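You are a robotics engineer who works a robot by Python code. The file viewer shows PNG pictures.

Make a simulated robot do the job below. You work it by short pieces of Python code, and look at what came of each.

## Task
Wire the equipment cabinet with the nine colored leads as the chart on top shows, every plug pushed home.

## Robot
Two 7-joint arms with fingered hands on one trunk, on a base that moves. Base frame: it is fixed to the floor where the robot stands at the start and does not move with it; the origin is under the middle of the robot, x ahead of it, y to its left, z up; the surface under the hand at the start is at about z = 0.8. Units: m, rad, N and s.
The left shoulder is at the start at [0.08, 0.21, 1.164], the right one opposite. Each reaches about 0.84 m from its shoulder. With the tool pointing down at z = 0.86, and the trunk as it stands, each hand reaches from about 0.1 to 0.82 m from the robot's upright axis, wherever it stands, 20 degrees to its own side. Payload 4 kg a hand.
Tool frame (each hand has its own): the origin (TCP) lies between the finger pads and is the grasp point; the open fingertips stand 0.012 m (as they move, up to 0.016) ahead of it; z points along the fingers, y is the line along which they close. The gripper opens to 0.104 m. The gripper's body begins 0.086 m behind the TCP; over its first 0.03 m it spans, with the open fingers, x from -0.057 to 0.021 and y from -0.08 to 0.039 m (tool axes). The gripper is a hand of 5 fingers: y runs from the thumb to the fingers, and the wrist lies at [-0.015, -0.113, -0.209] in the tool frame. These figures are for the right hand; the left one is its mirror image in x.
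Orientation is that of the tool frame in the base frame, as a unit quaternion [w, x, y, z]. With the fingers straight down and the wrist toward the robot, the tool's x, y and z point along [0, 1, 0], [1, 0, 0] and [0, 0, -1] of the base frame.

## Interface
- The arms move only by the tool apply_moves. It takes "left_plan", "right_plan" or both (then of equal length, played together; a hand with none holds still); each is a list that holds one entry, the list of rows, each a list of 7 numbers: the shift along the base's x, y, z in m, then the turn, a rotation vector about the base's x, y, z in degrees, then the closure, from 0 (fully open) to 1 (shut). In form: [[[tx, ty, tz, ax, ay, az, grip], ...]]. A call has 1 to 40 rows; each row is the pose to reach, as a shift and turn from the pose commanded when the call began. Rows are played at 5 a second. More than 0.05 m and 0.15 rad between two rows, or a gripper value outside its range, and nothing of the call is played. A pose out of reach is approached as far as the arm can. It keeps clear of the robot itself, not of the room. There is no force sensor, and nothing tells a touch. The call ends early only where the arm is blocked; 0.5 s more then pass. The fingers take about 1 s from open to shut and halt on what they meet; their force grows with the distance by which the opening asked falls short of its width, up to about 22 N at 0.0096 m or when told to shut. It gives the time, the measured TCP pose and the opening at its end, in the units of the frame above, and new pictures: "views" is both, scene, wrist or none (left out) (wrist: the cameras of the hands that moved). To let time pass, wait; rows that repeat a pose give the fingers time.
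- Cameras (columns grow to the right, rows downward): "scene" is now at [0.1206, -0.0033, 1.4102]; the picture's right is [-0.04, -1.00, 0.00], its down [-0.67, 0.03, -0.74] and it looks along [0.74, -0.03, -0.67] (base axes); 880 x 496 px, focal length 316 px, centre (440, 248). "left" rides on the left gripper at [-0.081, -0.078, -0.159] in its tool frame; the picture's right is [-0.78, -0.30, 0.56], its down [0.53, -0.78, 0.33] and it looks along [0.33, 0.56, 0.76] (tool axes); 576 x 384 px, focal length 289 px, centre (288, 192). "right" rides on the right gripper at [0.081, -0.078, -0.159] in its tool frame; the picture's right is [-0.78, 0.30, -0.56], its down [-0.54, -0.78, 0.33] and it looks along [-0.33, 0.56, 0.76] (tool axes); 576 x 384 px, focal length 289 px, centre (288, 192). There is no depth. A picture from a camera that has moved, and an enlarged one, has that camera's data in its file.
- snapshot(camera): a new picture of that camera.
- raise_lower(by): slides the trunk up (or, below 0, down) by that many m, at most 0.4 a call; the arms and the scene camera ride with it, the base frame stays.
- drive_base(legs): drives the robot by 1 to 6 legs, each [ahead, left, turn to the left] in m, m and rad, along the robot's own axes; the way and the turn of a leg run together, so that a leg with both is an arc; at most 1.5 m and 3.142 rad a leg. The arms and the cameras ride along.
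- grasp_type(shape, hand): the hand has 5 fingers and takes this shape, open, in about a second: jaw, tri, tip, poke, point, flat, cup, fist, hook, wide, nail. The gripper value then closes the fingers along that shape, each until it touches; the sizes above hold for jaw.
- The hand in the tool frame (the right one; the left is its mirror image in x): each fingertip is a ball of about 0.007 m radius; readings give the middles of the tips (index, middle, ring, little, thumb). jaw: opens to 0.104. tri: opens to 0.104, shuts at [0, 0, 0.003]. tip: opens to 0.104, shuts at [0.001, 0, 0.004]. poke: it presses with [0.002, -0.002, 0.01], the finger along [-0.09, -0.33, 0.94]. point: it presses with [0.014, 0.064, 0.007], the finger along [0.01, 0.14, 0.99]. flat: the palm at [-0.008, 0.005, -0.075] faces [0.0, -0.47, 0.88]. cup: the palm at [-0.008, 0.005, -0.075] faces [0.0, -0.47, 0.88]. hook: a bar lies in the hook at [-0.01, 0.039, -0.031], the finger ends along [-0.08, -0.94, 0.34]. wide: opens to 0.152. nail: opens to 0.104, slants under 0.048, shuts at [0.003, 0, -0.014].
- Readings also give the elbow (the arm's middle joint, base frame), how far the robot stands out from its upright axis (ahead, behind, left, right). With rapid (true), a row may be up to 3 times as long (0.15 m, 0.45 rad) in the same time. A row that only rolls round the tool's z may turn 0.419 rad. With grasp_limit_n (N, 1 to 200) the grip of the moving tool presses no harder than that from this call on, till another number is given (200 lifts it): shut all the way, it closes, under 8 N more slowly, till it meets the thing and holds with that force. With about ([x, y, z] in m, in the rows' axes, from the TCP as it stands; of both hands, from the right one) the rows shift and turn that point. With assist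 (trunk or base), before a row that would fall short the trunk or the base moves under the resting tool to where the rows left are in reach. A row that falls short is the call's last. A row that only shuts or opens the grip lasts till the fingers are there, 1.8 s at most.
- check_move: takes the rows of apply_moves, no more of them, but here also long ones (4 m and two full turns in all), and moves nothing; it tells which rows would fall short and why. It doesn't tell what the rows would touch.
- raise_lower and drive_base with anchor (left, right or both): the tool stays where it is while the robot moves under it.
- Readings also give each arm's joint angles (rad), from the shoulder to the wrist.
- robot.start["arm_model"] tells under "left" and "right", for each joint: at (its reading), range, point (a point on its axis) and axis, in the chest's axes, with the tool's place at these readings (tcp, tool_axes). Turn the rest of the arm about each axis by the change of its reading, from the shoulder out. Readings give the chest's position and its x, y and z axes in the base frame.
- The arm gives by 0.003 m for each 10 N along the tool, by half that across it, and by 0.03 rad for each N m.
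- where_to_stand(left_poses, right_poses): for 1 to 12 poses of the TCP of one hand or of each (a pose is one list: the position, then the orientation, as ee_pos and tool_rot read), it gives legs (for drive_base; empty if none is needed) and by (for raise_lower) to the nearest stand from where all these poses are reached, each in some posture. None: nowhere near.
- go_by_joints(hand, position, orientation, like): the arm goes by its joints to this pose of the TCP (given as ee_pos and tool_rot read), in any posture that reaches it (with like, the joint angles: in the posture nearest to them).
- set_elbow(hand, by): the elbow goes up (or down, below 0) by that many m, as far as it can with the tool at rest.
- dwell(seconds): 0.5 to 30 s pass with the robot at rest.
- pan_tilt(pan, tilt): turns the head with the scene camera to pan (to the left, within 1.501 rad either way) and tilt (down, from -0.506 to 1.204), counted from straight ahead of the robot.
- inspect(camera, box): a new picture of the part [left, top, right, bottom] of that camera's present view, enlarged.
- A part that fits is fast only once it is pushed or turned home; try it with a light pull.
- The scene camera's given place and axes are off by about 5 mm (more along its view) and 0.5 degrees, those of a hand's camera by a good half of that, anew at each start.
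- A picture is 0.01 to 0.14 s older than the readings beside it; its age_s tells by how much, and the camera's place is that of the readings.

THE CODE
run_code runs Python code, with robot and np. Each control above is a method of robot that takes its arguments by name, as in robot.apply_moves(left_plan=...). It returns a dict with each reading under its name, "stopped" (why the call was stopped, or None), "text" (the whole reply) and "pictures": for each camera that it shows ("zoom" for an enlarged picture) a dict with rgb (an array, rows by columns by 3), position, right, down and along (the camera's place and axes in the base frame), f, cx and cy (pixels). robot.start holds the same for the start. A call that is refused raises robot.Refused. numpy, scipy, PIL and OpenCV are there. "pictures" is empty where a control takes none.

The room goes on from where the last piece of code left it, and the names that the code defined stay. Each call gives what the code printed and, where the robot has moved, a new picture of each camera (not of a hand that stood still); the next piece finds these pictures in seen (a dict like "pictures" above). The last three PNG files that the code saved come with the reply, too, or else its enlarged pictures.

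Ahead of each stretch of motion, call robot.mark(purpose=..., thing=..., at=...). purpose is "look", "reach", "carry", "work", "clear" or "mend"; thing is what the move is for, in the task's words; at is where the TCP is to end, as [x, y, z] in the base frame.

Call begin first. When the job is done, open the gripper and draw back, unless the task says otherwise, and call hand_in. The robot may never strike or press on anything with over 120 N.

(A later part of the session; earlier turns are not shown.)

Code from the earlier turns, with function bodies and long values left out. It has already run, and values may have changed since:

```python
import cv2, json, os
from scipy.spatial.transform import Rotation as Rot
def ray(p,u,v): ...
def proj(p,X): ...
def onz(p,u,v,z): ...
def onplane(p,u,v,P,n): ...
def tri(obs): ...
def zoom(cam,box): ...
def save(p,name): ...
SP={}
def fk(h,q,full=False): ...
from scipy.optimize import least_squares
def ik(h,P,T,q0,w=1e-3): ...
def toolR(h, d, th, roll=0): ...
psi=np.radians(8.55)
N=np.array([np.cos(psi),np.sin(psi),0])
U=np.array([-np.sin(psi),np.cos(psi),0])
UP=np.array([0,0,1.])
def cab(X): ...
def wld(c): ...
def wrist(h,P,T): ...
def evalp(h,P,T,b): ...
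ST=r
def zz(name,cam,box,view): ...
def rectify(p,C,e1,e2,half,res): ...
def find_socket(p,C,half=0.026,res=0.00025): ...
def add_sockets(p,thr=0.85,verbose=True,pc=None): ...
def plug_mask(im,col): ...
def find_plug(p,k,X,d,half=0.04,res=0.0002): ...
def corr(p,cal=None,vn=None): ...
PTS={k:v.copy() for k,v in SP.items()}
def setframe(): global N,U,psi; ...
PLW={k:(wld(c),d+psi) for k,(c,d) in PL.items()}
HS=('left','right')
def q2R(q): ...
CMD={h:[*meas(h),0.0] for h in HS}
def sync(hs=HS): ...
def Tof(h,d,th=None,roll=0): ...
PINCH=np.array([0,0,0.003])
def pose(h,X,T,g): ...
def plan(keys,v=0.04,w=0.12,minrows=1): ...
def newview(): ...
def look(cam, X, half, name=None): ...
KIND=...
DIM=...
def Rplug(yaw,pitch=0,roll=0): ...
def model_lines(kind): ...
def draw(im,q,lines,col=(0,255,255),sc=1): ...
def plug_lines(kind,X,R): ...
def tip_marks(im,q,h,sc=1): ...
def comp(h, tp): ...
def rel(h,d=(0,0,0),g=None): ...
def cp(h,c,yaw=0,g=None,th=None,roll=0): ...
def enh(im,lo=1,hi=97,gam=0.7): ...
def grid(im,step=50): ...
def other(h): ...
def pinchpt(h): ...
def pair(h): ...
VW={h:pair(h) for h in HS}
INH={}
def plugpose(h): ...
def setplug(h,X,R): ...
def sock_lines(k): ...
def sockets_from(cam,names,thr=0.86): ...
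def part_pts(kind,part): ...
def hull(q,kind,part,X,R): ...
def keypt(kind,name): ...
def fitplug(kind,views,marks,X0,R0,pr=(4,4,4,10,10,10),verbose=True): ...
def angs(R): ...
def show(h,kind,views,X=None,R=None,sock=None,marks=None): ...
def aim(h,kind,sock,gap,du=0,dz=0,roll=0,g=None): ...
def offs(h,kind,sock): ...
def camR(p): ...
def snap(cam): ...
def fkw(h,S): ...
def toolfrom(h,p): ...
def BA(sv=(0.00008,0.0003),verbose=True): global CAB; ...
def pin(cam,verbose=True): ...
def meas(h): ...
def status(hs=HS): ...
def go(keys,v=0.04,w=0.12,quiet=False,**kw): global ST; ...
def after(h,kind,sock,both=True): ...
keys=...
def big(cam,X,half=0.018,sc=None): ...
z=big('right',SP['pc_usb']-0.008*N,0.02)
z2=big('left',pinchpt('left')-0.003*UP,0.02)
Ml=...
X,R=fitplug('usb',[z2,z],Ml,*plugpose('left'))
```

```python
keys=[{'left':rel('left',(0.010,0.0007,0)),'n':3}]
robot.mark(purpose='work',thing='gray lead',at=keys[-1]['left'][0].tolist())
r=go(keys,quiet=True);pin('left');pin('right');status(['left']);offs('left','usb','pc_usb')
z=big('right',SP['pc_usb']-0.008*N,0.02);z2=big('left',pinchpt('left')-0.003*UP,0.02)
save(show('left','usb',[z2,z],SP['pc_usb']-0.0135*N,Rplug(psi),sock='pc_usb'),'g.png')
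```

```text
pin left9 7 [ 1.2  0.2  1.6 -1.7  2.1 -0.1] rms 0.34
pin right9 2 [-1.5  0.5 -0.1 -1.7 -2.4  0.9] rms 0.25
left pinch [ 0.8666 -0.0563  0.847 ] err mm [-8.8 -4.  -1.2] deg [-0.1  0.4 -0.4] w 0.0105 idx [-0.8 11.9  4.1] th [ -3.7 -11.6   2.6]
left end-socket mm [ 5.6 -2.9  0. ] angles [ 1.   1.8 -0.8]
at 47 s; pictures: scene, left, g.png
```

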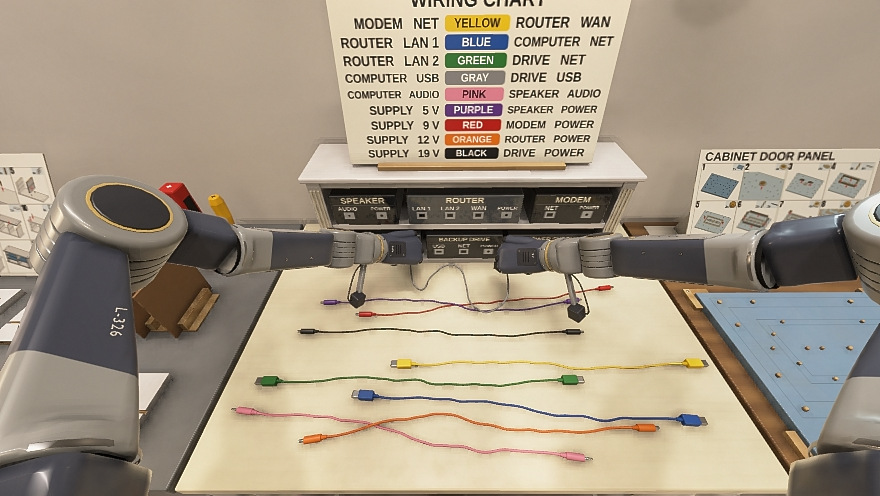

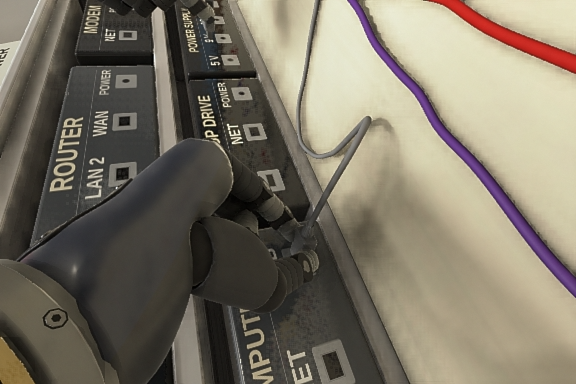

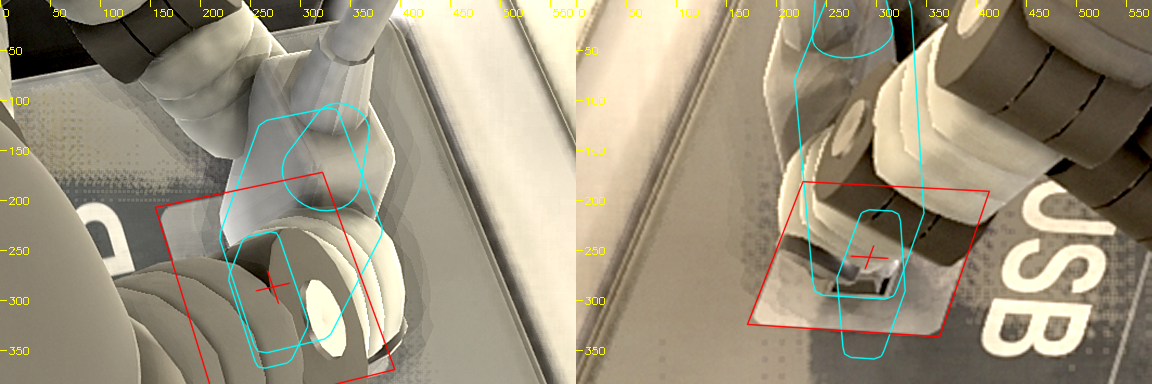

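```python
Ml=[{'body':[(290,50),(245,95),(225,170),(222,230),(385,130),(394,160),(382,205)],'rear':(348,40)},
{'tip':[(262,287)],'body':[(188,95),(196,160),(265,279),(300,277)]}]
X,R=fitplug('usb',[z2,z],Ml,*plugpose('left'));setplug('left',X,R);offs('left','usb','pc_usb');print(cab(X-pinchpt('left'))*1e3)
z3=big('right',pinchpt('left'),0.04)
save(np.vstack([show('left','usb',[z2,z],sock='pc_usb',marks=Ml),np.hstack([enh(z3['rgb']),enh(big('right',SP['pc_usb'],0.012)['rgb'])])]),'g.png')
print(ST['robot x, y, heading'],ST['chest position'],ST['chest axes'])
```

```text
fit [-0.91 -0.49 -0.32 -4.49 -2.47  7.77] rms 1.45 sd [0.42 0.29 0.24 3.05 0.78 1.62]
left end-socket mm [ 4.4 -0.3  0.5] angles [ 8.9  3.9 -5.7]
[ 1.3228 -1.6062 -5.1444]
[0.1981, -0.1133, 0.148] [0.1955, -0.1136, 1.1633] [[0.9892, 0.1468, -0.0006], [-0.1468, 0.9892, 0.0006], [0.0007, -0.0005, 1.0]]
at 47 s; pictures: g.png
```

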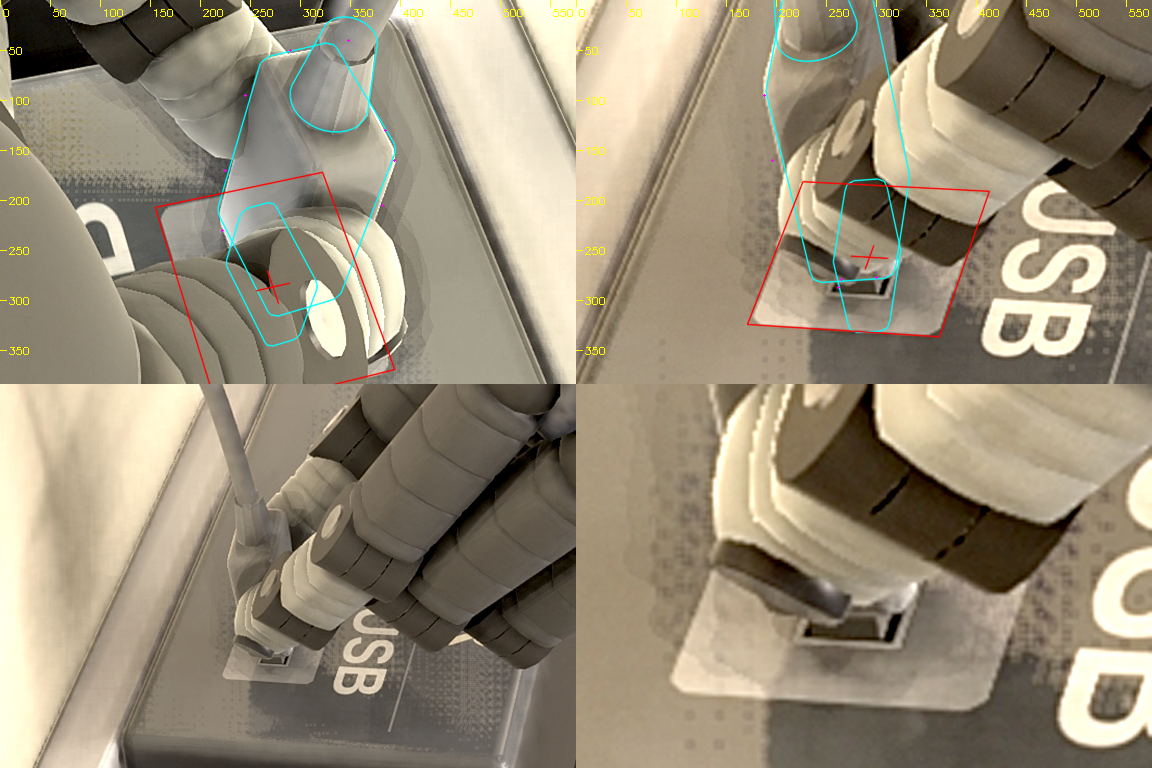

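```python
keys=[{'left':rel('left',(0.0,0.0038,0.0012)),'n':2}]
robot.mark(purpose='work',thing='gray lead',at=keys[-1]['left'][0].tolist())
r=go(keys,quiet=True);pin('left');pin('right');status(['left']);offs('left','usb','pc_usb')
def homeview(h,kind,sock):
    z=big(other(h),SP[sock]-0.016*N,0.028);z2=big(h,pinchpt(h)-0.003*UP,0.02);VW[h]=[z2,z]
    save(show(h,kind,[z2,z],SP[sock]-DIM[kind]['L']/2*N,Rplug(psi),sock=sock),'g.png')
homeview('left','usb','pc_usb');print(ST['chest position'])
```

```text
pin left10 7 [ 0.4 -0.4  0.6 -0.2 -0.3  0.3] rms 0.4
pin right10 2 [-0.5  0.4 -0.4 -0.8 -0.9  0.2] rms 0.21
left pinch [ 0.8693 -0.0542  0.8478] err mm [-6.1 -5.7 -1.6] deg [-0.2  0.4 -0.6] w 0.0101 idx [-0.8 11.9  4.1] th [ -1.7 -11.4   2.1]
left end-socket mm [7.1 1.7 1.3] angles [ 8.7  3.8 -5.8]
[0.198, -0.1132, 1.1628]
at 48 s; pictures: scene, g.png
```

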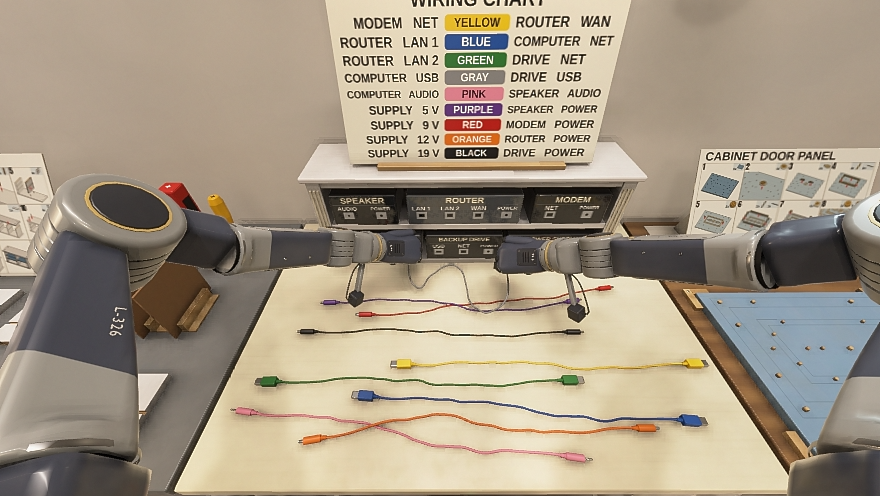

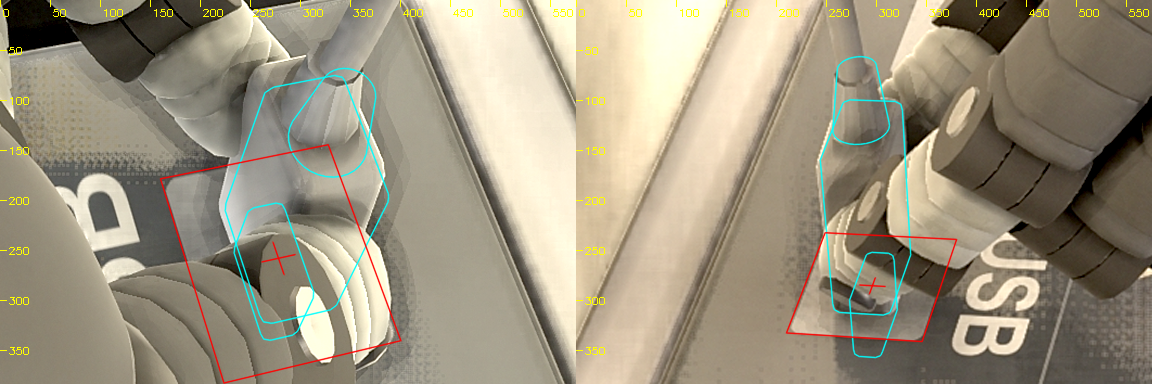

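```python
Ml=[{'body':[(285,59),(242,105),(222,180),(224,230),(376,135),(384,165),(374,205)],'rear':(335,62)},
{'body':[(241,165),(246,205),(300,311)],'rear':(277,72)}]
X,R=fitplug('usb',VW['left'],Ml,*plugpose('left'));setplug('left',X,R);offs('left','usb','pc_usb');print(cab(X-pinchpt('left'))*1e3)
z3=big('right',SP['pc_usb']-0.004*U,0.012)
save(np.vstack([show('left','usb',VW['left'],sock='pc_usb',marks=Ml),np.hstack([enh(big('right',pinchpt('left')+0.03*UP,0.05)['rgb']),enh(z3['rgb'])])]),'g.png')
```

```text
fit [ 0.22 -0.02  0.59  1.97  3.64 -4.81] rms 1.02 sd [0.24 0.29 0.29 2.69 1.09 1.07]
left end-socket mm [ 7.6 -0.2  0.6] angles [ 3.6  0.6 -3.6]
[ 1.4847 -1.558  -4.5371]
at 48 s; pictures: g.png
```

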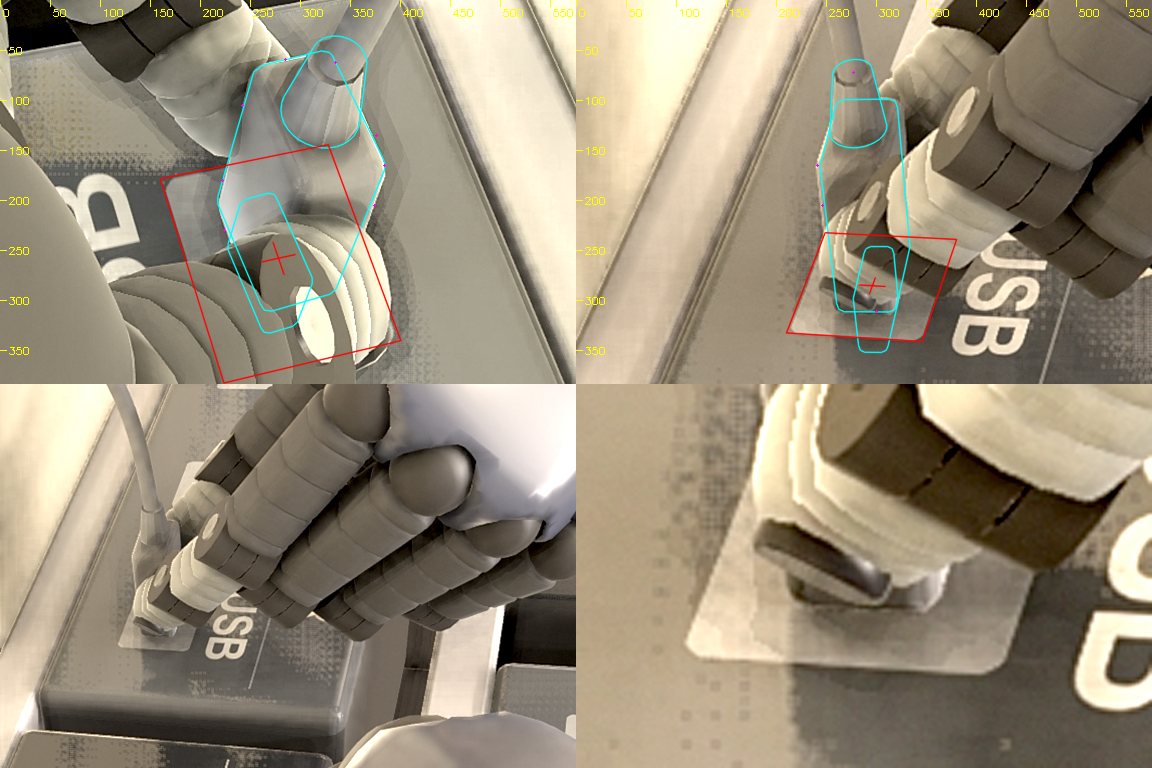

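```python
keys=[{'left':rel('left',(0.003,0.0022,0.0)),'n':2}]
robot.mark(purpose='work',thing='gray lead',at=keys[-1]['left'][0].tolist())
r=go(keys,quiet=True);pin('left');pin('right');status(['left']);offs('left','usb','pc_usb')
homeview('left','usb','pc_usb');print(ST['chest position'])
```

```text
pin left11 7 [ 0.2 -0.8  0.8  0.7 -0.1 -0.3] rms 0.29
pin right11 2 [-0.5  0.4 -0.3 -0.8 -1.   0.2] rms 0.17
left pinch [ 0.8697 -0.0528  0.8482] err mm [-8.7 -6.5 -1.2] deg [-0.4  0.5 -0.8] w 0.01 idx [-0.8 11.9  4.1] th [ -1.3 -11.5   1.6]
left end-socket mm [7.9 1.1 1. ] angles [ 3.4  0.5 -3.8]
[0.1976, -0.1133, 1.1631]
at 48 s; pictures: scene, g.png
```

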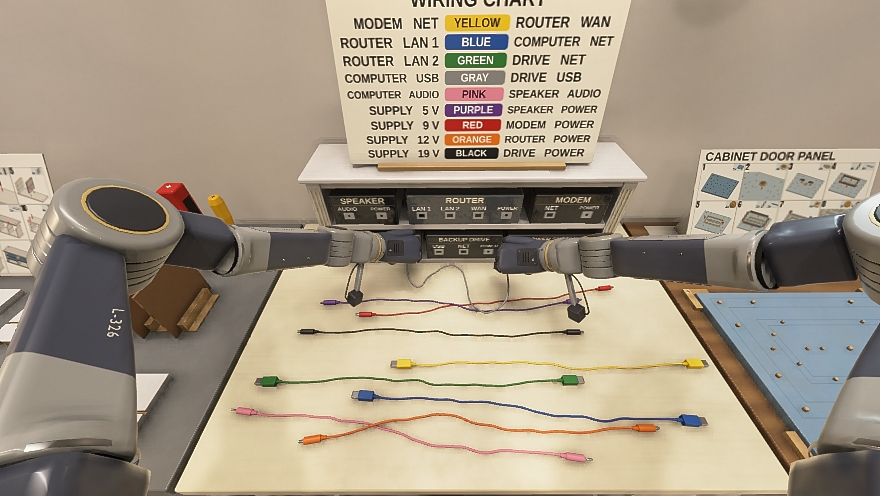

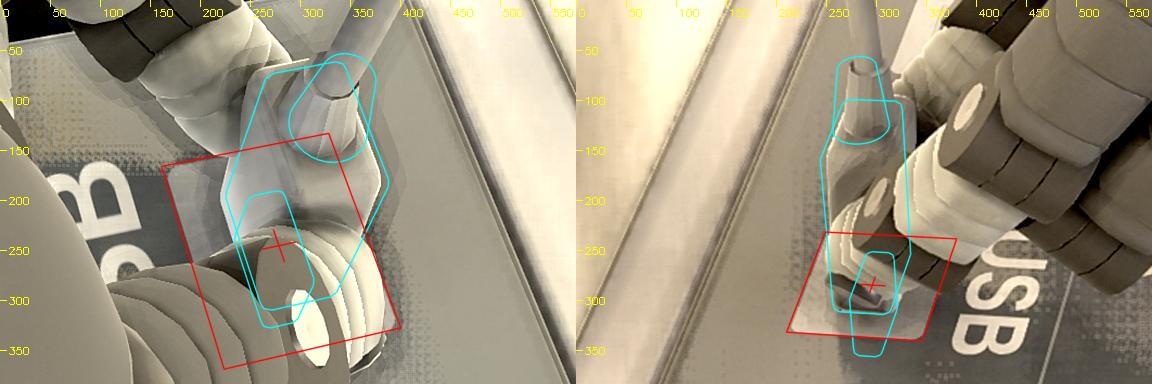

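```python
keys=[{'left':rel('left',(-0.0115,-0.0075,-0.001)),'n':3}]
robot.mark(purpose='work',thing='gray lead',at=keys[-1]['left'][0].tolist())
r=go(keys,quiet=True);pin('left');pin('right');status(['left']);offs('left','usb','pc_usb')
homeview('left','usb','pc_usb');print(ST['chest position'])
```

```text
pin left12 6 [ 0.9 -0.2 -0.1  0.7  0.9 -0.4] rms 0.26
pin right12 2 [-0.4  0.3  0.3 -1.3 -0.8  0.5] rms 0.23
left pinch [ 0.8678 -0.0539  0.8471] err mm [ 0.9 -0.2 -1.3] deg [ 0. -0. -0.] w 0.0096 idx [-0.8 11.9  4.1] th [  0.1 -13.1   3.6]
left end-socket mm [6.1 0.3 0.1] angles [ 4.2  1.  -3.4]
[0.2, -0.1124, 1.1639]
at 49 s; pictures: scene, g.png
```

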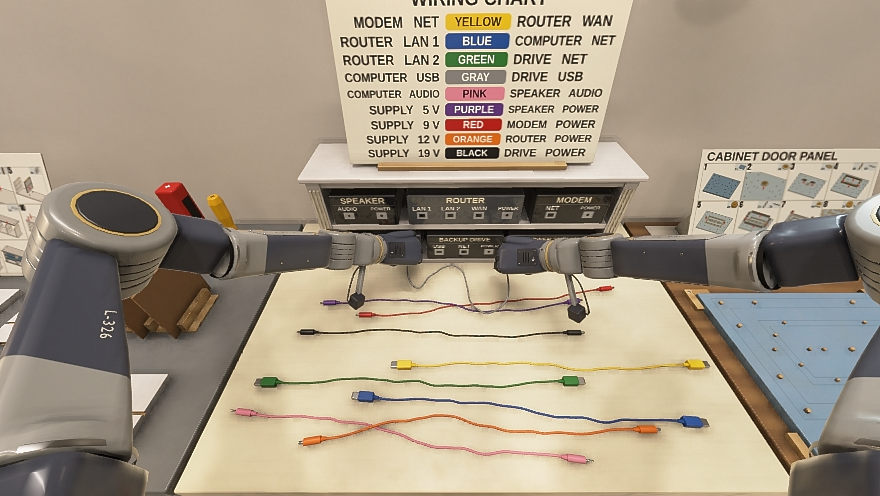

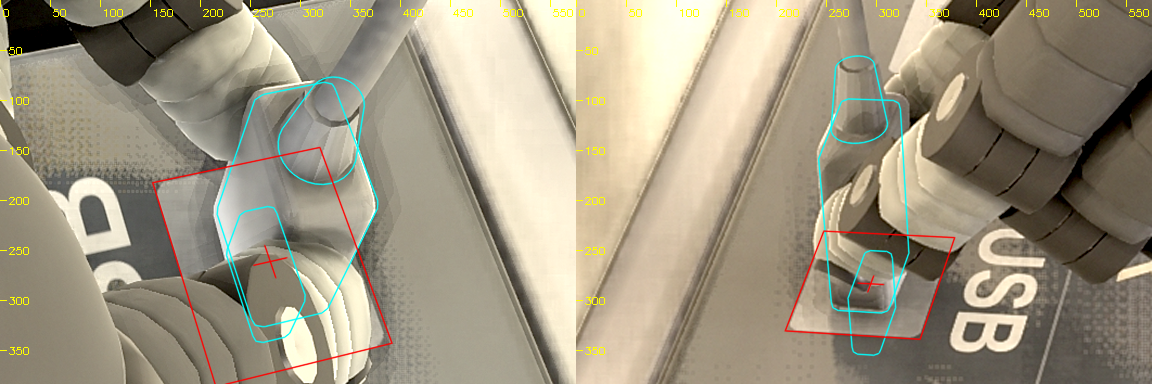

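```python
def blend(h,tp,d): return (tp[0]+wld(np.array(d,float)),tp[1],tp[2])
robot.mark(purpose='clear',thing='gray lead',at=cp('left',(0.82,0.085,0.885))[0].tolist())
r=go([{'left':rel('left',(0.0015,0,0),0.74)}],quiet=True)
tr=aim('right','usb','dr_usb',0.006)
keys=[{'left':rel('left',(-0.018,0.0,0.028),0.74),'n':2},
{'left':cp('left',(0.825,0.03,0.885),0,0.70),'right':blend('right',tr,(-0.025,-0.075,0.012))},
{'left':cp('left',(0.82,0.085,0.885),0,0.68),'right':blend('right',tr,(-0.012,-0.004,0.001))},{'right':tr,'n':2}]
robot.mark(purpose='carry',thing='gray lead',at=tr[0].tolist())
r=go(keys,quiet=True)
def inspect_plug(h,kind,sock,model=True):
    pin(h);pin(other(h));status([h]);offs(h,kind,sock);X,R=plugpose(h)
    VW[h]=[big(h,X,0.02),big(other(h),X+0.003*N,0.028)]
    save(show(h,kind,VW[h],sock=sock) if model else np.hstack([grid(enh(z['rgb'])) for z in VW[h]]),'g.png')
inspect_plug('right','usb','dr_usb')
```

```text
pin right14 3 [-0.4  0.1  0.4 -0.2 -1.6  0.4] rms 0.28
pin left14 2 [ 0.4  0.3  0.4 -0.7  0.2 -1.9] rms 0.37
right pinch [ 0.8521 -0.1314  0.8489] err mm [-2.5 -0.6 -0.7] deg [-0.2  0.   0. ] w 0.0102 idx [ 1.7 12.8  5.8] th [  0.4 -12.2   2.9]
right end-socket mm [-5.9 -0.9 -0.1] angles [ 0.   0.2 -0.2]
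at 53 s; pictures: scene, right, left, g.png
```

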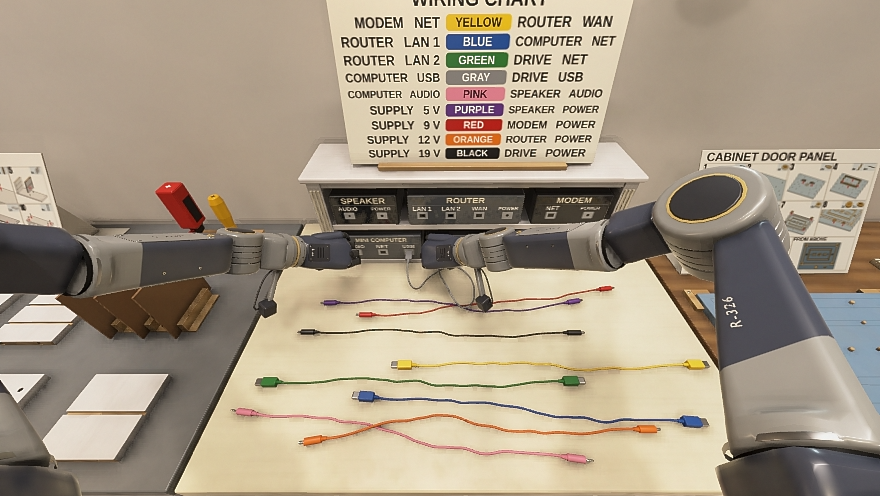

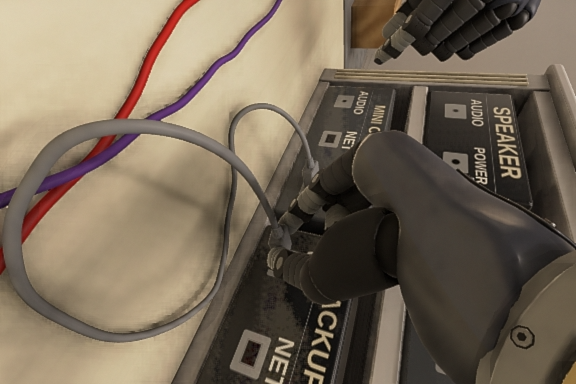

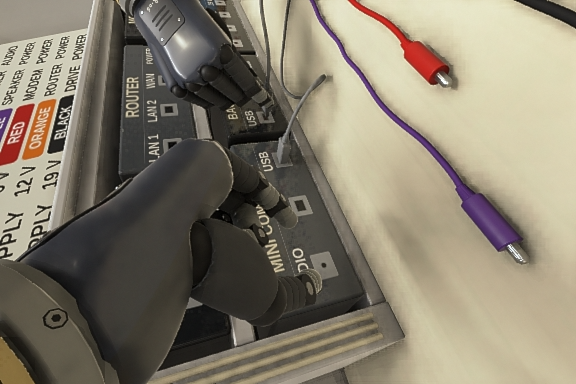

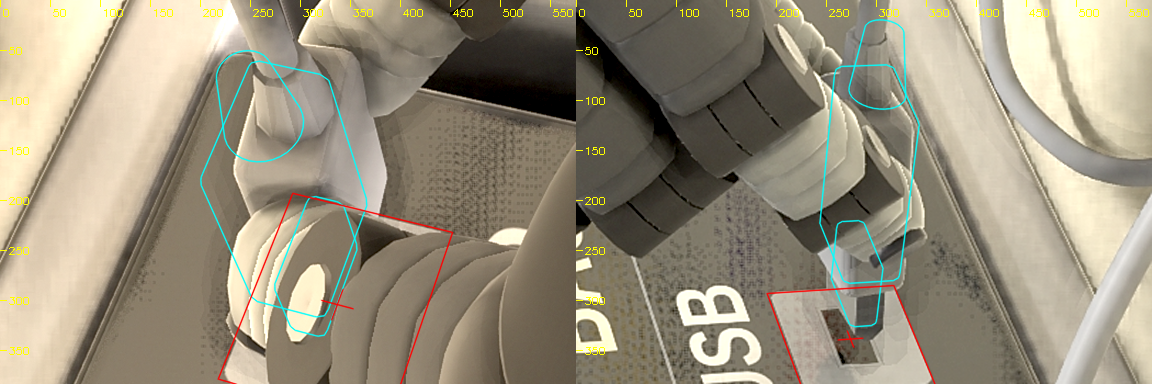

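```python
def refit(h,kind,sock,marks,**kw):
    X,R=fitplug(kind,VW[h],marks,*plugpose(h),**kw);setplug(h,X,R);offs(h,kind,sock);print('in hand',cab(X-pinchpt(h))*1e3)
    save(show(h,kind,VW[h],sock=sock,marks=marks),'g.png')
refit('right','usb','dr_usb',[{'body':[(330,47),(365,95),(383,160),(382,212),(238,140),(234,165),(246,208)],'rear':(276,56)},
{'tip':[(293,338),(307,310)],'body':[(300,295),(275,294),(258,275),(328,280),(340,135)],'rear':(291,35)}])
```

```text
fit [-0.76  3.34  1.68 -3.5   2.15  3.  ] rms 1.14 sd [0.2  0.2  0.14 2.12 0.64 0.75]
right end-socket mm [-6.7  3.6  0.7] angles [ 2.9 -2.1 -3.7]
in hand [ 4.4341  2.6342 -4.5835]
at 53 s; pictures: g.png
```

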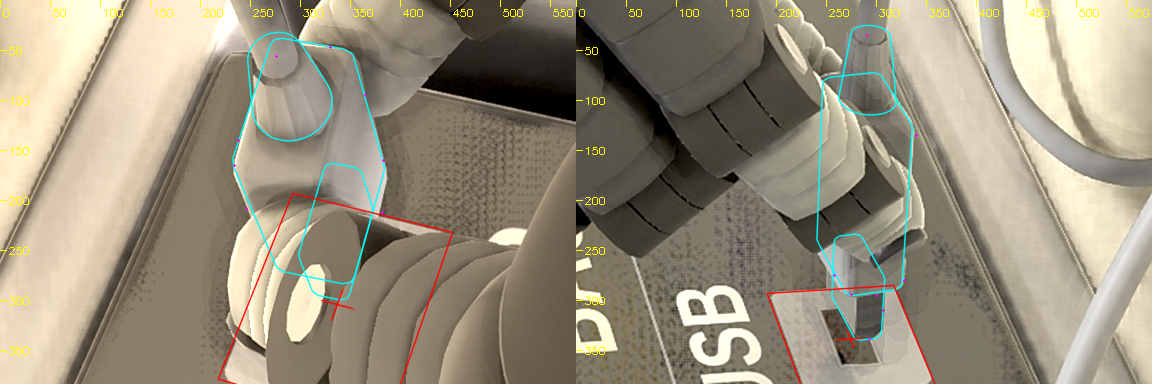

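```python
Xs=SP['pc_usb']-0.0135*N;pin('scene')
vs=[big('left',Xs,0.025),big('scene',Xs,0.03)]
a=show('left','usb',vs,Xs,Rplug(psi),sock='pc_usb')
X,R=plugpose('right');z=big('left',X+0.018*N,0.016)
save(np.vstack([a,np.hstack([grid(enh(z['rgb'])),show('right','usb',[z],sock='dr_usb')])]),'g.png')
```

```text
pin scene14 8 [ 0.2 -0.   0.2  0.   0.1  0.2] rms 0.22
at 53 s; pictures: g.png
```

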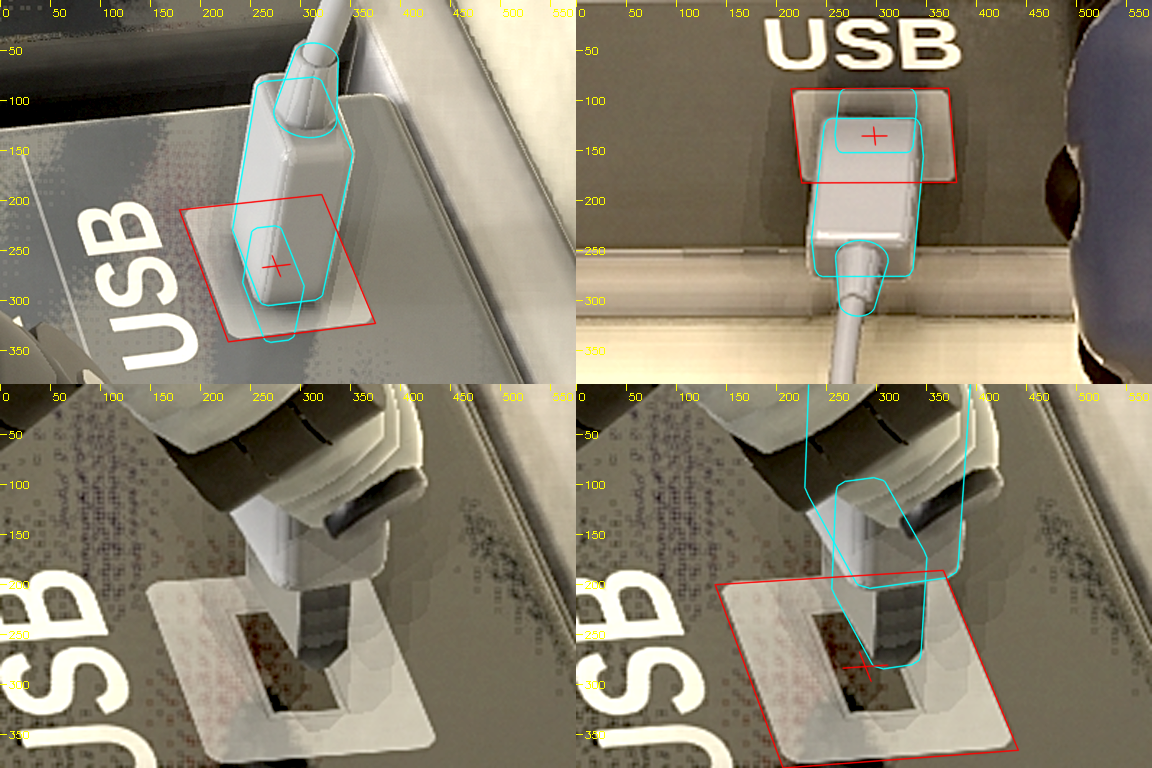

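```python
DIM['usb']['L']=0.0275
def start_in(h,kind,sock,thing,depth=0.003,du=0,dz=0):
    keys=[{h:aim(h,kind,sock,0.0025,du,dz),'n':2},{h:aim(h,kind,sock,-depth,du,dz),'n':2}]
    robot.mark(purpose='work',thing=thing,at=keys[-1][h][0].tolist())
    go(keys,quiet=True);closeup(h,kind,sock)
def closeup(h,kind,sock,home=False):
    pin(h,False);pin(other(h),False);status([h]);offs(h,kind,sock);X,R=plugpose(h)
    VW[h]=[big(h,X,0.02),big(other(h),X+0.003*N,0.028)]
    if home: X,R=SP[sock]-DIM[kind]['L']/2*N,Rplug(psi)
    z=big(other(h),SP[sock]-0.003*N,0.014)
    save(np.hstack([show(h,kind,VW[h],X,R,sock=sock),enh(z['rgb'])[:,96:480]]),'g.png')
start_in('right','usb','dr_usb','gray lead')
```

```text
right pinch [ 0.8602 -0.1322  0.8464] err mm [-3.5  1.1 -1.4] deg [-0.3  0.5  0.1] w 0.0085 idx [ 1.2 12.9  5.7] th [  3.1 -12.    2.5]
right end-socket mm [ 2.   1.7 -1. ] angles [ 0.1 -0.4 -0.1]
at 55 s; pictures: scene, right, g.png
```

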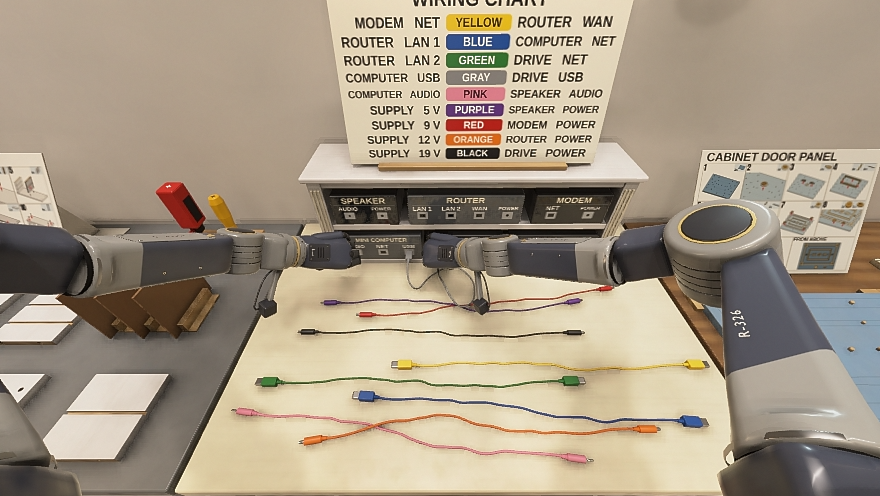

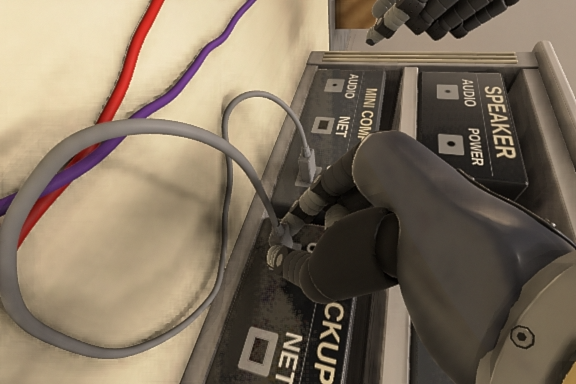

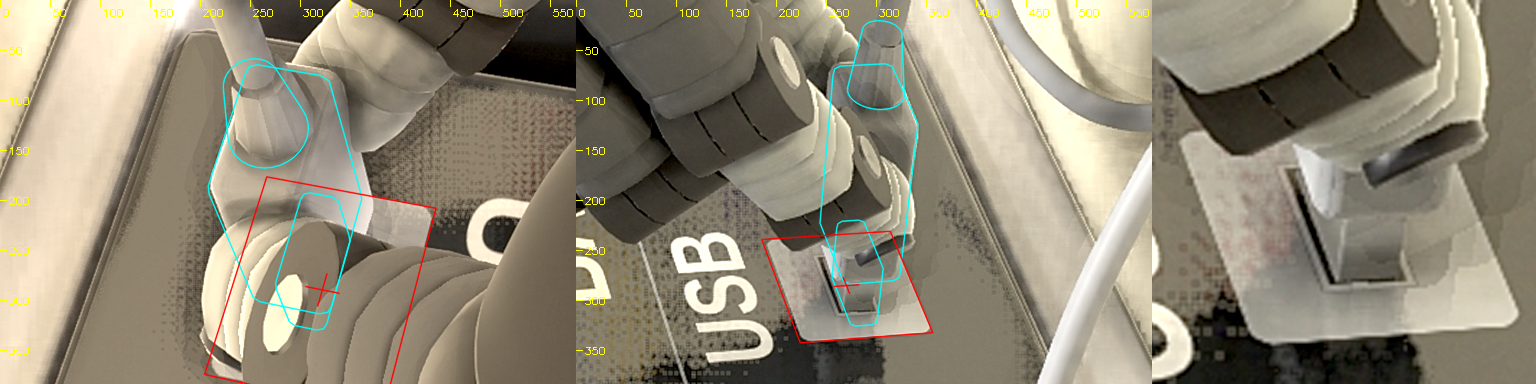

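```python
refit('right','usb','dr_usb',[{'body':[(320,70),(350,120),(371,195),(370,228),(212,160),(209,185),(222,222)],'rear':(254,75)},
{'tip':[(297,300)],'body':[(300,279),(275,279),(258,265),(322,265),(340,140)],'rear':(305,35)}])
```

```text
fit [-0.53  0.27  0.35  4.72 -0.61 -1.43] rms 1.16 sd [0.3  0.25 0.16 2.43 0.59 1.04]
right end-socket mm [ 1.5  1.4 -0.4] angles [-1.4  0.1  4.6]
in hand [ 4.1671  2.9456 -3.9382]
at 55 s; pictures: g.png
```

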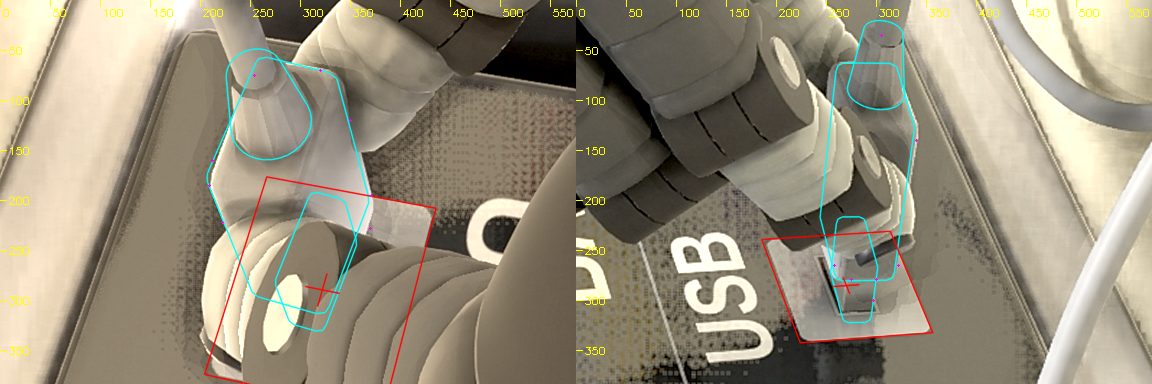

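```python
def relr(h,d,rot=(0,0,0),g=None):
    # shift in cabinet axes, turn (deg, cabinet axes) about the plug centre
    Rr=Rot.from_rotvec(wld(np.radians(rot))).as_matrix();c=CMD[h][0]+CMD[h][1]@INH[h][0]
    return (c+Rr@(CMD[h][0]-c)+wld(np.array(d,float)),Rr@CMD[h][1],g)
keys=[{'right':relr('right',(0.002,-0.0024,0.0007),(-3,0,0)),'n':2},{'right':relr('right',(0.015,-0.0058,0.0009),(-3,0,0)),'n':4}]
robot.mark(purpose='work',thing='gray lead',at=keys[-1]['right'][0].tolist())
go(keys,quiet=True);closeup('right','usb','dr_usb',home=True)
```

```text
right pinch [ 0.8694 -0.1345  0.8475] err mm [-9.3  4.3 -1.4] deg [0.3 0.5 0.7] w 0.0082 idx [-0.1 12.9  4.3] th [ 3.2 -9.8  1.7]
right end-socket mm [10.6 -0.8  0.6] angles [-0.7  0.1  2.2]
at 57 s; pictures: scene, right, g.png
```

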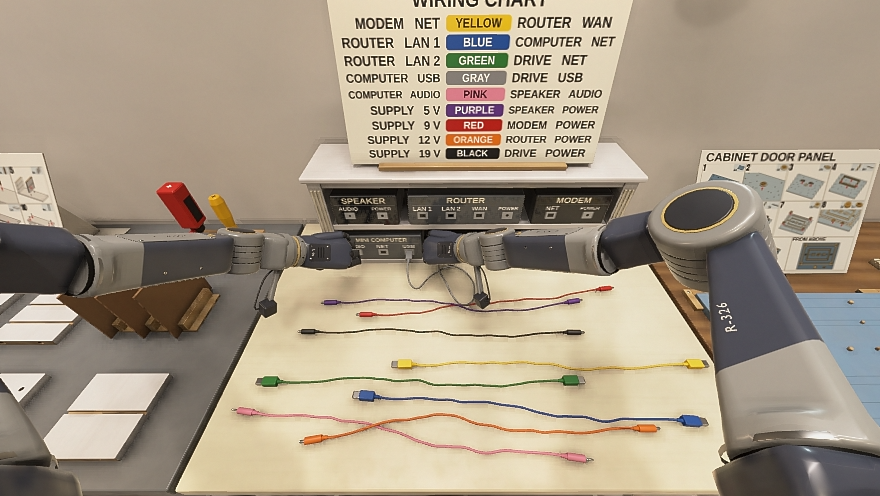

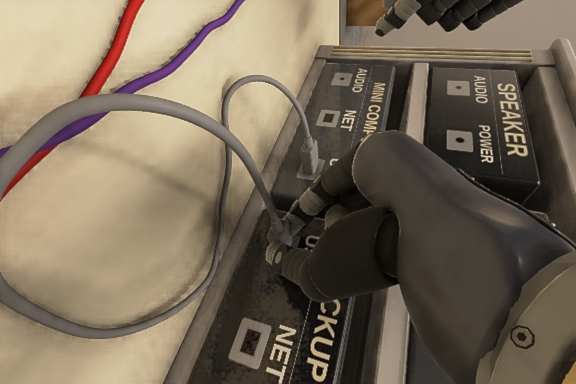

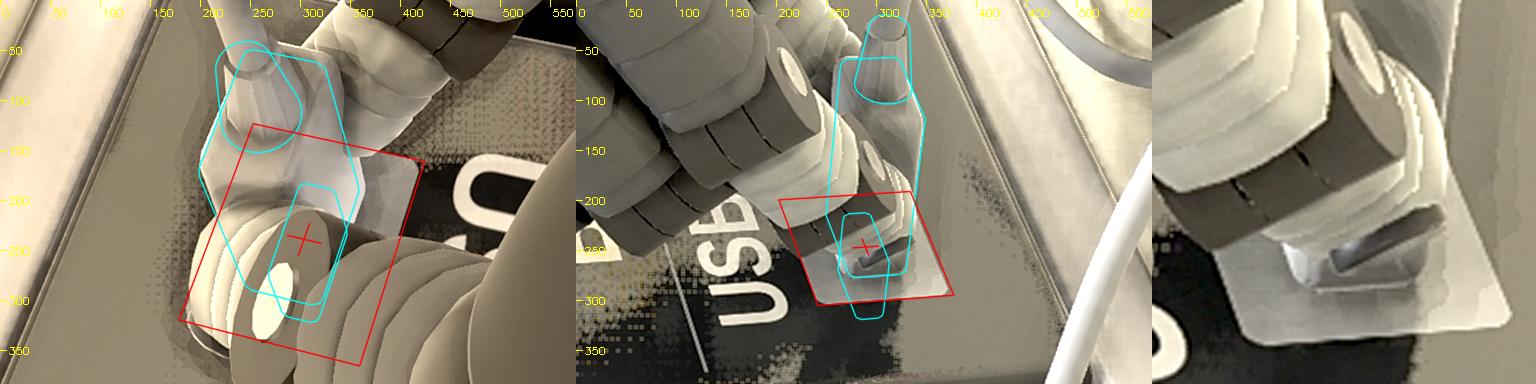

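```python
def pull(h,kind,sock,thing,E0,extra=0.0045):
    P,T=meas(h);e=cab(P-CMD[h][0])-np.array(E0)*1e-3
    keys=[{h:rel(h,(e[0]-extra,e[1],0)),'n':3}]
    robot.mark(purpose='work',thing=thing,at=keys[-1][h][0].tolist())
    go(keys,quiet=True);closeup(h,kind,sock,home=True)
pull('right','usb','dr_usb','gray lead',(-2.5,0,-1))
```

```text
right pinch [ 0.8675 -0.135   0.8478] err mm [ 0.1 -0.4 -1. ] deg [ 0.   0.1 -0. ] w 0.0081 idx [ 0.5 13.2  4. ] th [ 1.3 -9.1  1.9]
right end-socket mm [ 8.8 -1.6  1.2] angles [-1.4  0.6  1.9]
at 58 s; pictures: scene, g.png
```

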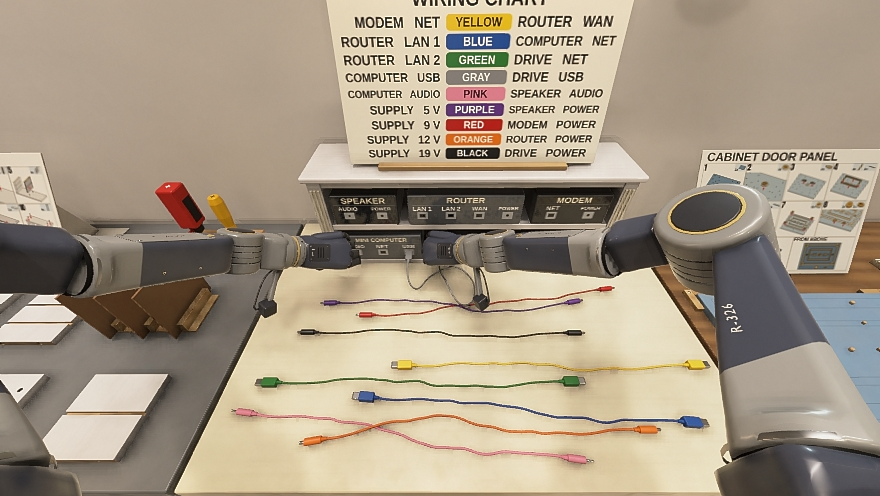

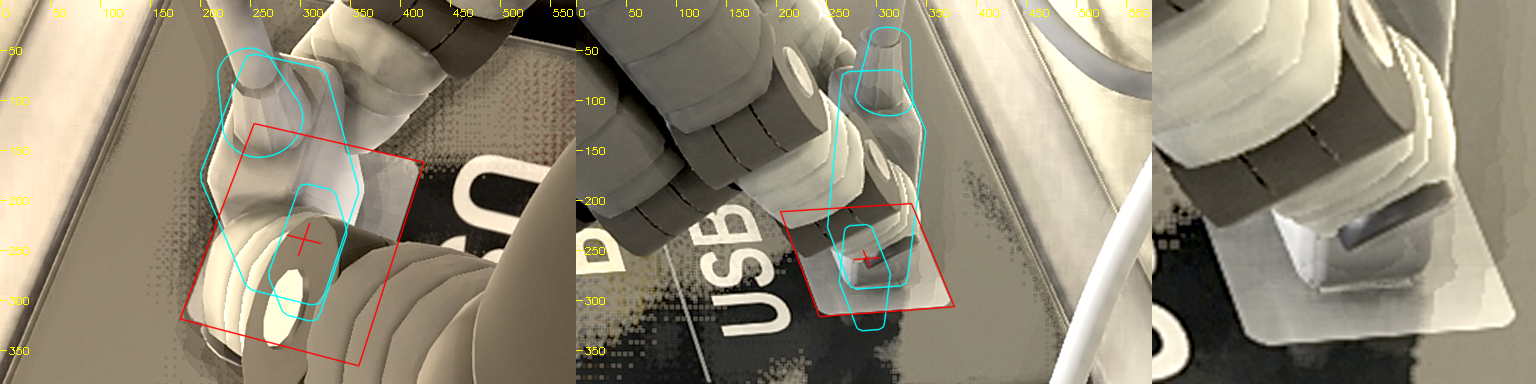

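```python
ZT=0.800
def contour_pts(z,col):
    m=plug_mask(cv2.GaussianBlur(z['rgb'],(0,0),1.0),col).astype(np.uint8)
    m=cv2.morphologyEx(m,cv2.MORPH_OPEN,np.ones((3,3),np.uint8));m=cv2.morphologyEx(m,cv2.MORPH_CLOSE,np.ones((5,5),np.uint8))
    m2=cv2.resize(cv2.GaussianBlur(m.astype(np.float32),(0,0),1.0),None,fx=2,fy=2,interpolation=cv2.INTER_LINEAR)>0.5
    cs,_=cv2.findContours(m2.astype(np.uint8),cv2.RETR_EXTERNAL,cv2.CHAIN_APPROX_NONE)
    cs=[c[:,0] for c in cs if len(c)>40]
    if not cs: return np.zeros((0,2))
    P=(np.vstack(cs)+0.5)/2;H,W=m.shape
    return P[(P[:,0]>2)&(P[:,1]>2)&(P[:,0]<W-2)&(P[:,1]<H-2)][::5]
def sdist(q,kind,X,R,pts,parts=('body','relief')):
    return np.min([(pts@(e:=hull(q,kind,p,X,R)[1])[:,:2].T+e[:,2]).max(1) for p in parts],0)
def autofit(col,views,X0,R0,pr=(4,4,4,10,10,10),gates=(3,2,1.2,0.8,0.6),marks=None,verbose=True):
    kind=KIND[col];qs=[corr(z) for z in views];C=[contour_pts(z,col) for z in views];pr=np.array(pr,float)
    sc=[q['f']/((X0-q['position'])@q['along'])*1e-3 for q in qs]
    def un(x): return X0+R0@x[:3]*1e-3,R0@Rot.from_rotvec(np.radians(x[3:])).as_matrix()
    x=np.zeros(6)
    for g in gates:
        X,R=un(x);sel=[]
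        for q,c,s in zip(qs,C,sc):
            if len(c)==0: sel.append(c);continue
            d=sdist(q,kind,X,R,c)/s;a=proj(q,X+R@keypt(kind,'rear'));b=proj(q,X+R@(keypt(kind,'rear')-[0.01,0,0]))
            t=np.clip((c-a)@(b-a)/((b-a)@(b-a)),0,1);dc=np.linalg.norm(c-a-t[:,None]*(b-a),axis=1)/s
            sel.append(c[(np.abs(d)<g)&(dc>3.6)])
        def f(x):
            X,R=un(x);res=[x/pr]
            for i,(q,c,s) in enumerate(zip(qs,sel,sc)):
                if len(c): res.append(sdist(q,kind,X,R,c)/s/0.3*min(1,np.sqrt(20/len(c))))
                if marks:
                    for part,pts in marks[i].items():
                        if part in('body','tip','relief'): res.append(sdist(q,kind,X,R,np.array(pts,float),(part,))/s/0.25)
                        else: res.append((proj(q,X+R@keypt(kind,part))-np.array(pts))/s/0.25)
            return np.concatenate(res)
        def J(x):
            f0=f(x);return np.stack([(f(x+0.02*e)-f0)/0.02 for e in np.eye(6)],1)
        s_=least_squares(f,x,J,max_nfev=12);x=s_.x
    if verbose: print(col,'fit',x.round(1),'n',[len(c) for c in sel],'sd',np.sqrt(np.diag(np.linalg.inv(s_.jac.T@s_.jac))).round(1))
    X,R=un(x);return X,R,[{'body':c} for c in sel]
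def zc(col): D=DIM[KIND[col]];return ZT+D.get('h',D['w'])/2
def locate(col,h,cams=('scene',),X=None,d=None,gates=(6,4,3,2,1.2,0.8)):
    if X is None: X,d=PLW[col,h]
    X=np.r_[X[:2],zc(col)];vs=[big(c,X,0.03) for c in cams]
    X,R,m=autofit(col,vs,X,Rplug(d),pr=(10,10,0.3 if len(cams)==1 else 0.8,0.5,0.5,15),gates=gates,verbose=False)
    d=np.arctan2(R[1,0],R[0,0]);PLW[col,h]=(X,d);print(col,h,cab(X),'yaw',angs(R)[0],[len(x['body']) for x in m])
    return show(h,KIND[col],vs,X,R,marks=m)
for k in PTS:
    if k not in SP and not k.startswith(('gray','black')): c,h=k.split('_');PLW[c,h]=(PTS[k].copy(),PLW[c,h][1])
pin('scene')
DIM['dc']['L']=0.0275;DIM['net']['L']=0.0275;DIM['audio']['L']=0.0275
a=locate('purple','right');b=locate('red','left',('scene','left'));c=locate('purple','left',('left',))
save(np.vstack([np.hstack([a,c]),b]),'g.png')
```

```text
pin scene17 6 [ 0.1  0.   0.  -0.   0.2  0.3] rms 0.16
purple right [ 0.7565 -0.4451  0.8055] yaw -79.2 [198]
red left [0.7198 0.0354 0.8063] yaw 89.9 [207, 146]
purple left [0.7537 0.1237 0.8056] yaw 91.8 [191]
at 58 s; pictures: g.png
```

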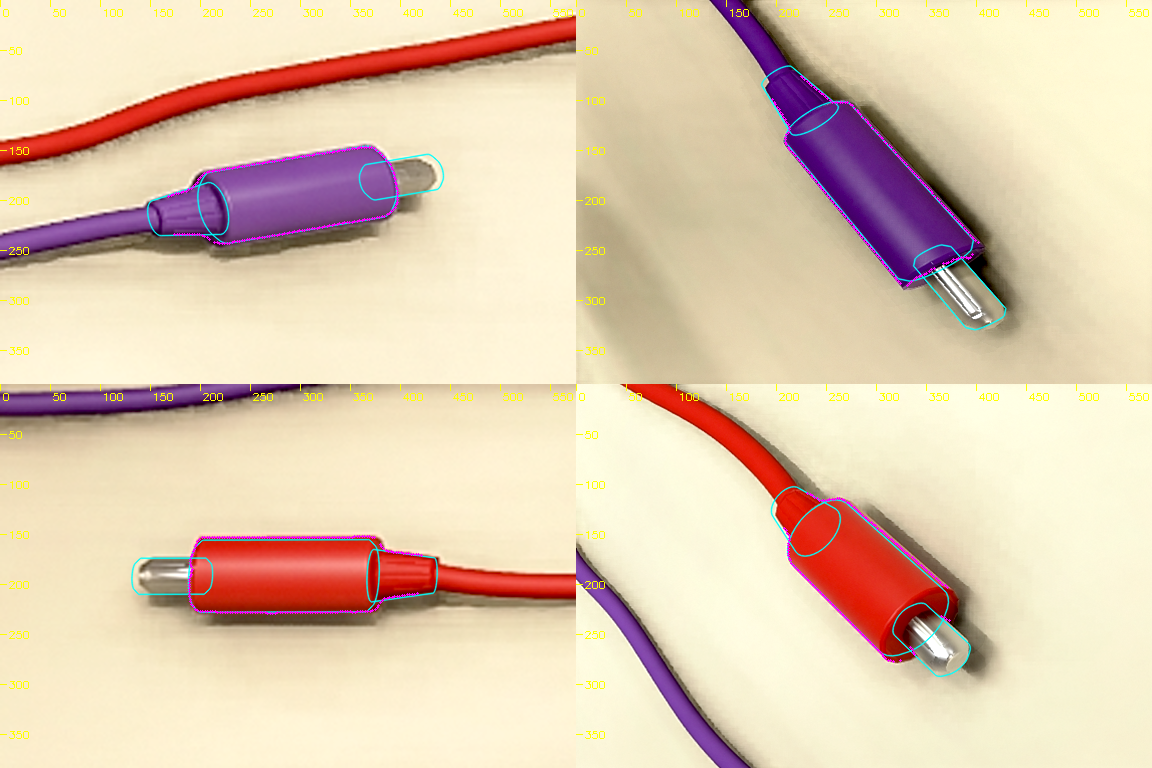

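```python
DIM['dc'].update(L=0.028,w=0.0112,tl=0.009);RL=0.009;TH=50.
def pickpose(col,h,z=0.8078,g=0.76,back=0.004,side=0.0,th=None):
    X,d=PLW[col,h];e1=np.array([np.cos(d),np.sin(d),0]);Y=X-back*e1+side*N;Y[2]=z
    return pose(h,Y,Tof(h,d,th),g)
E0={'left':np.array([-1.0,-0.5,-1.0]),'right':np.array([-1.5,0,-0.8])}
def ff(h,tp): return (tp[0]-wld(E0[h]*1e-3),tp[1],tp[2])
def pickview(cols,fit=True):
    out=[]
    for h,col in cols.items():
        X,d=PLW[col,h];z=big(h,X,0.028);R=Rplug(d);m=None
        im=show(h,KIND[col],[z],X,R);tip_marks(im,corr(z),h);out.append(im)
        e=Rplug(d).T@(pinchpt(h)-X)*1e3;print(h,'pinch-plug (along, left, up) mm',e.round(1))
    save(np.hstack(out),'g.png')
robot.mark(purpose='clear',thing='gray lead',at=rel('right',(-0.02,0,0.035))[0].tolist())
go([{'right':rel('right',(0.002,0,0),0.74)}],quiet=True)
pr=ff('right',pickpose('purple','right',g=0.79,side=-0.0015));pl=ff('left',pickpose('red','left'))
keys=[{'right':rel('right',(-0.018,0,0.035),0.74),'n':2},
{'right':cp('right',(0.79,-0.30,0.895),-38,0.76),'left':cp('left',(0.765,0.06,0.885),45,0.72)},
{'right':blend('right',pr,(0,0.004,0.035)),'left':blend('left',pl,(0,-0.004,0.035))},{'right':pr,'left':pl,'n':3}]
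robot.mark(purpose='reach',thing='purple lead and red lead',at=pr[0].tolist())
go(keys);pickview({'left':'red','right':'purple'})
```

```text
left pinch [0.7207 0.0303 0.8092] err mm [-0.1 -1.6  0.3] deg [0.4 0.1 0.1] w 0.0269 idx [-0.5 19.8  3. ] th [  0.6 -20.3   3.1]
right pinch [ 0.7533 -0.4406  0.809 ] err mm [-2.4  0.5  0.4] deg [ 0.2  0.2 -0. ] w 0.0199 idx [-0.1 18.1  4.3] th [  0.1 -19.    2.8]
left pinch-plug (along, left, up) mm [-5.1 -0.8  2.8]
right pinch-plug (along, left, up) mm [-5.  -2.3  3.5]
at 64 s; pictures: scene, right, left, g.png
```

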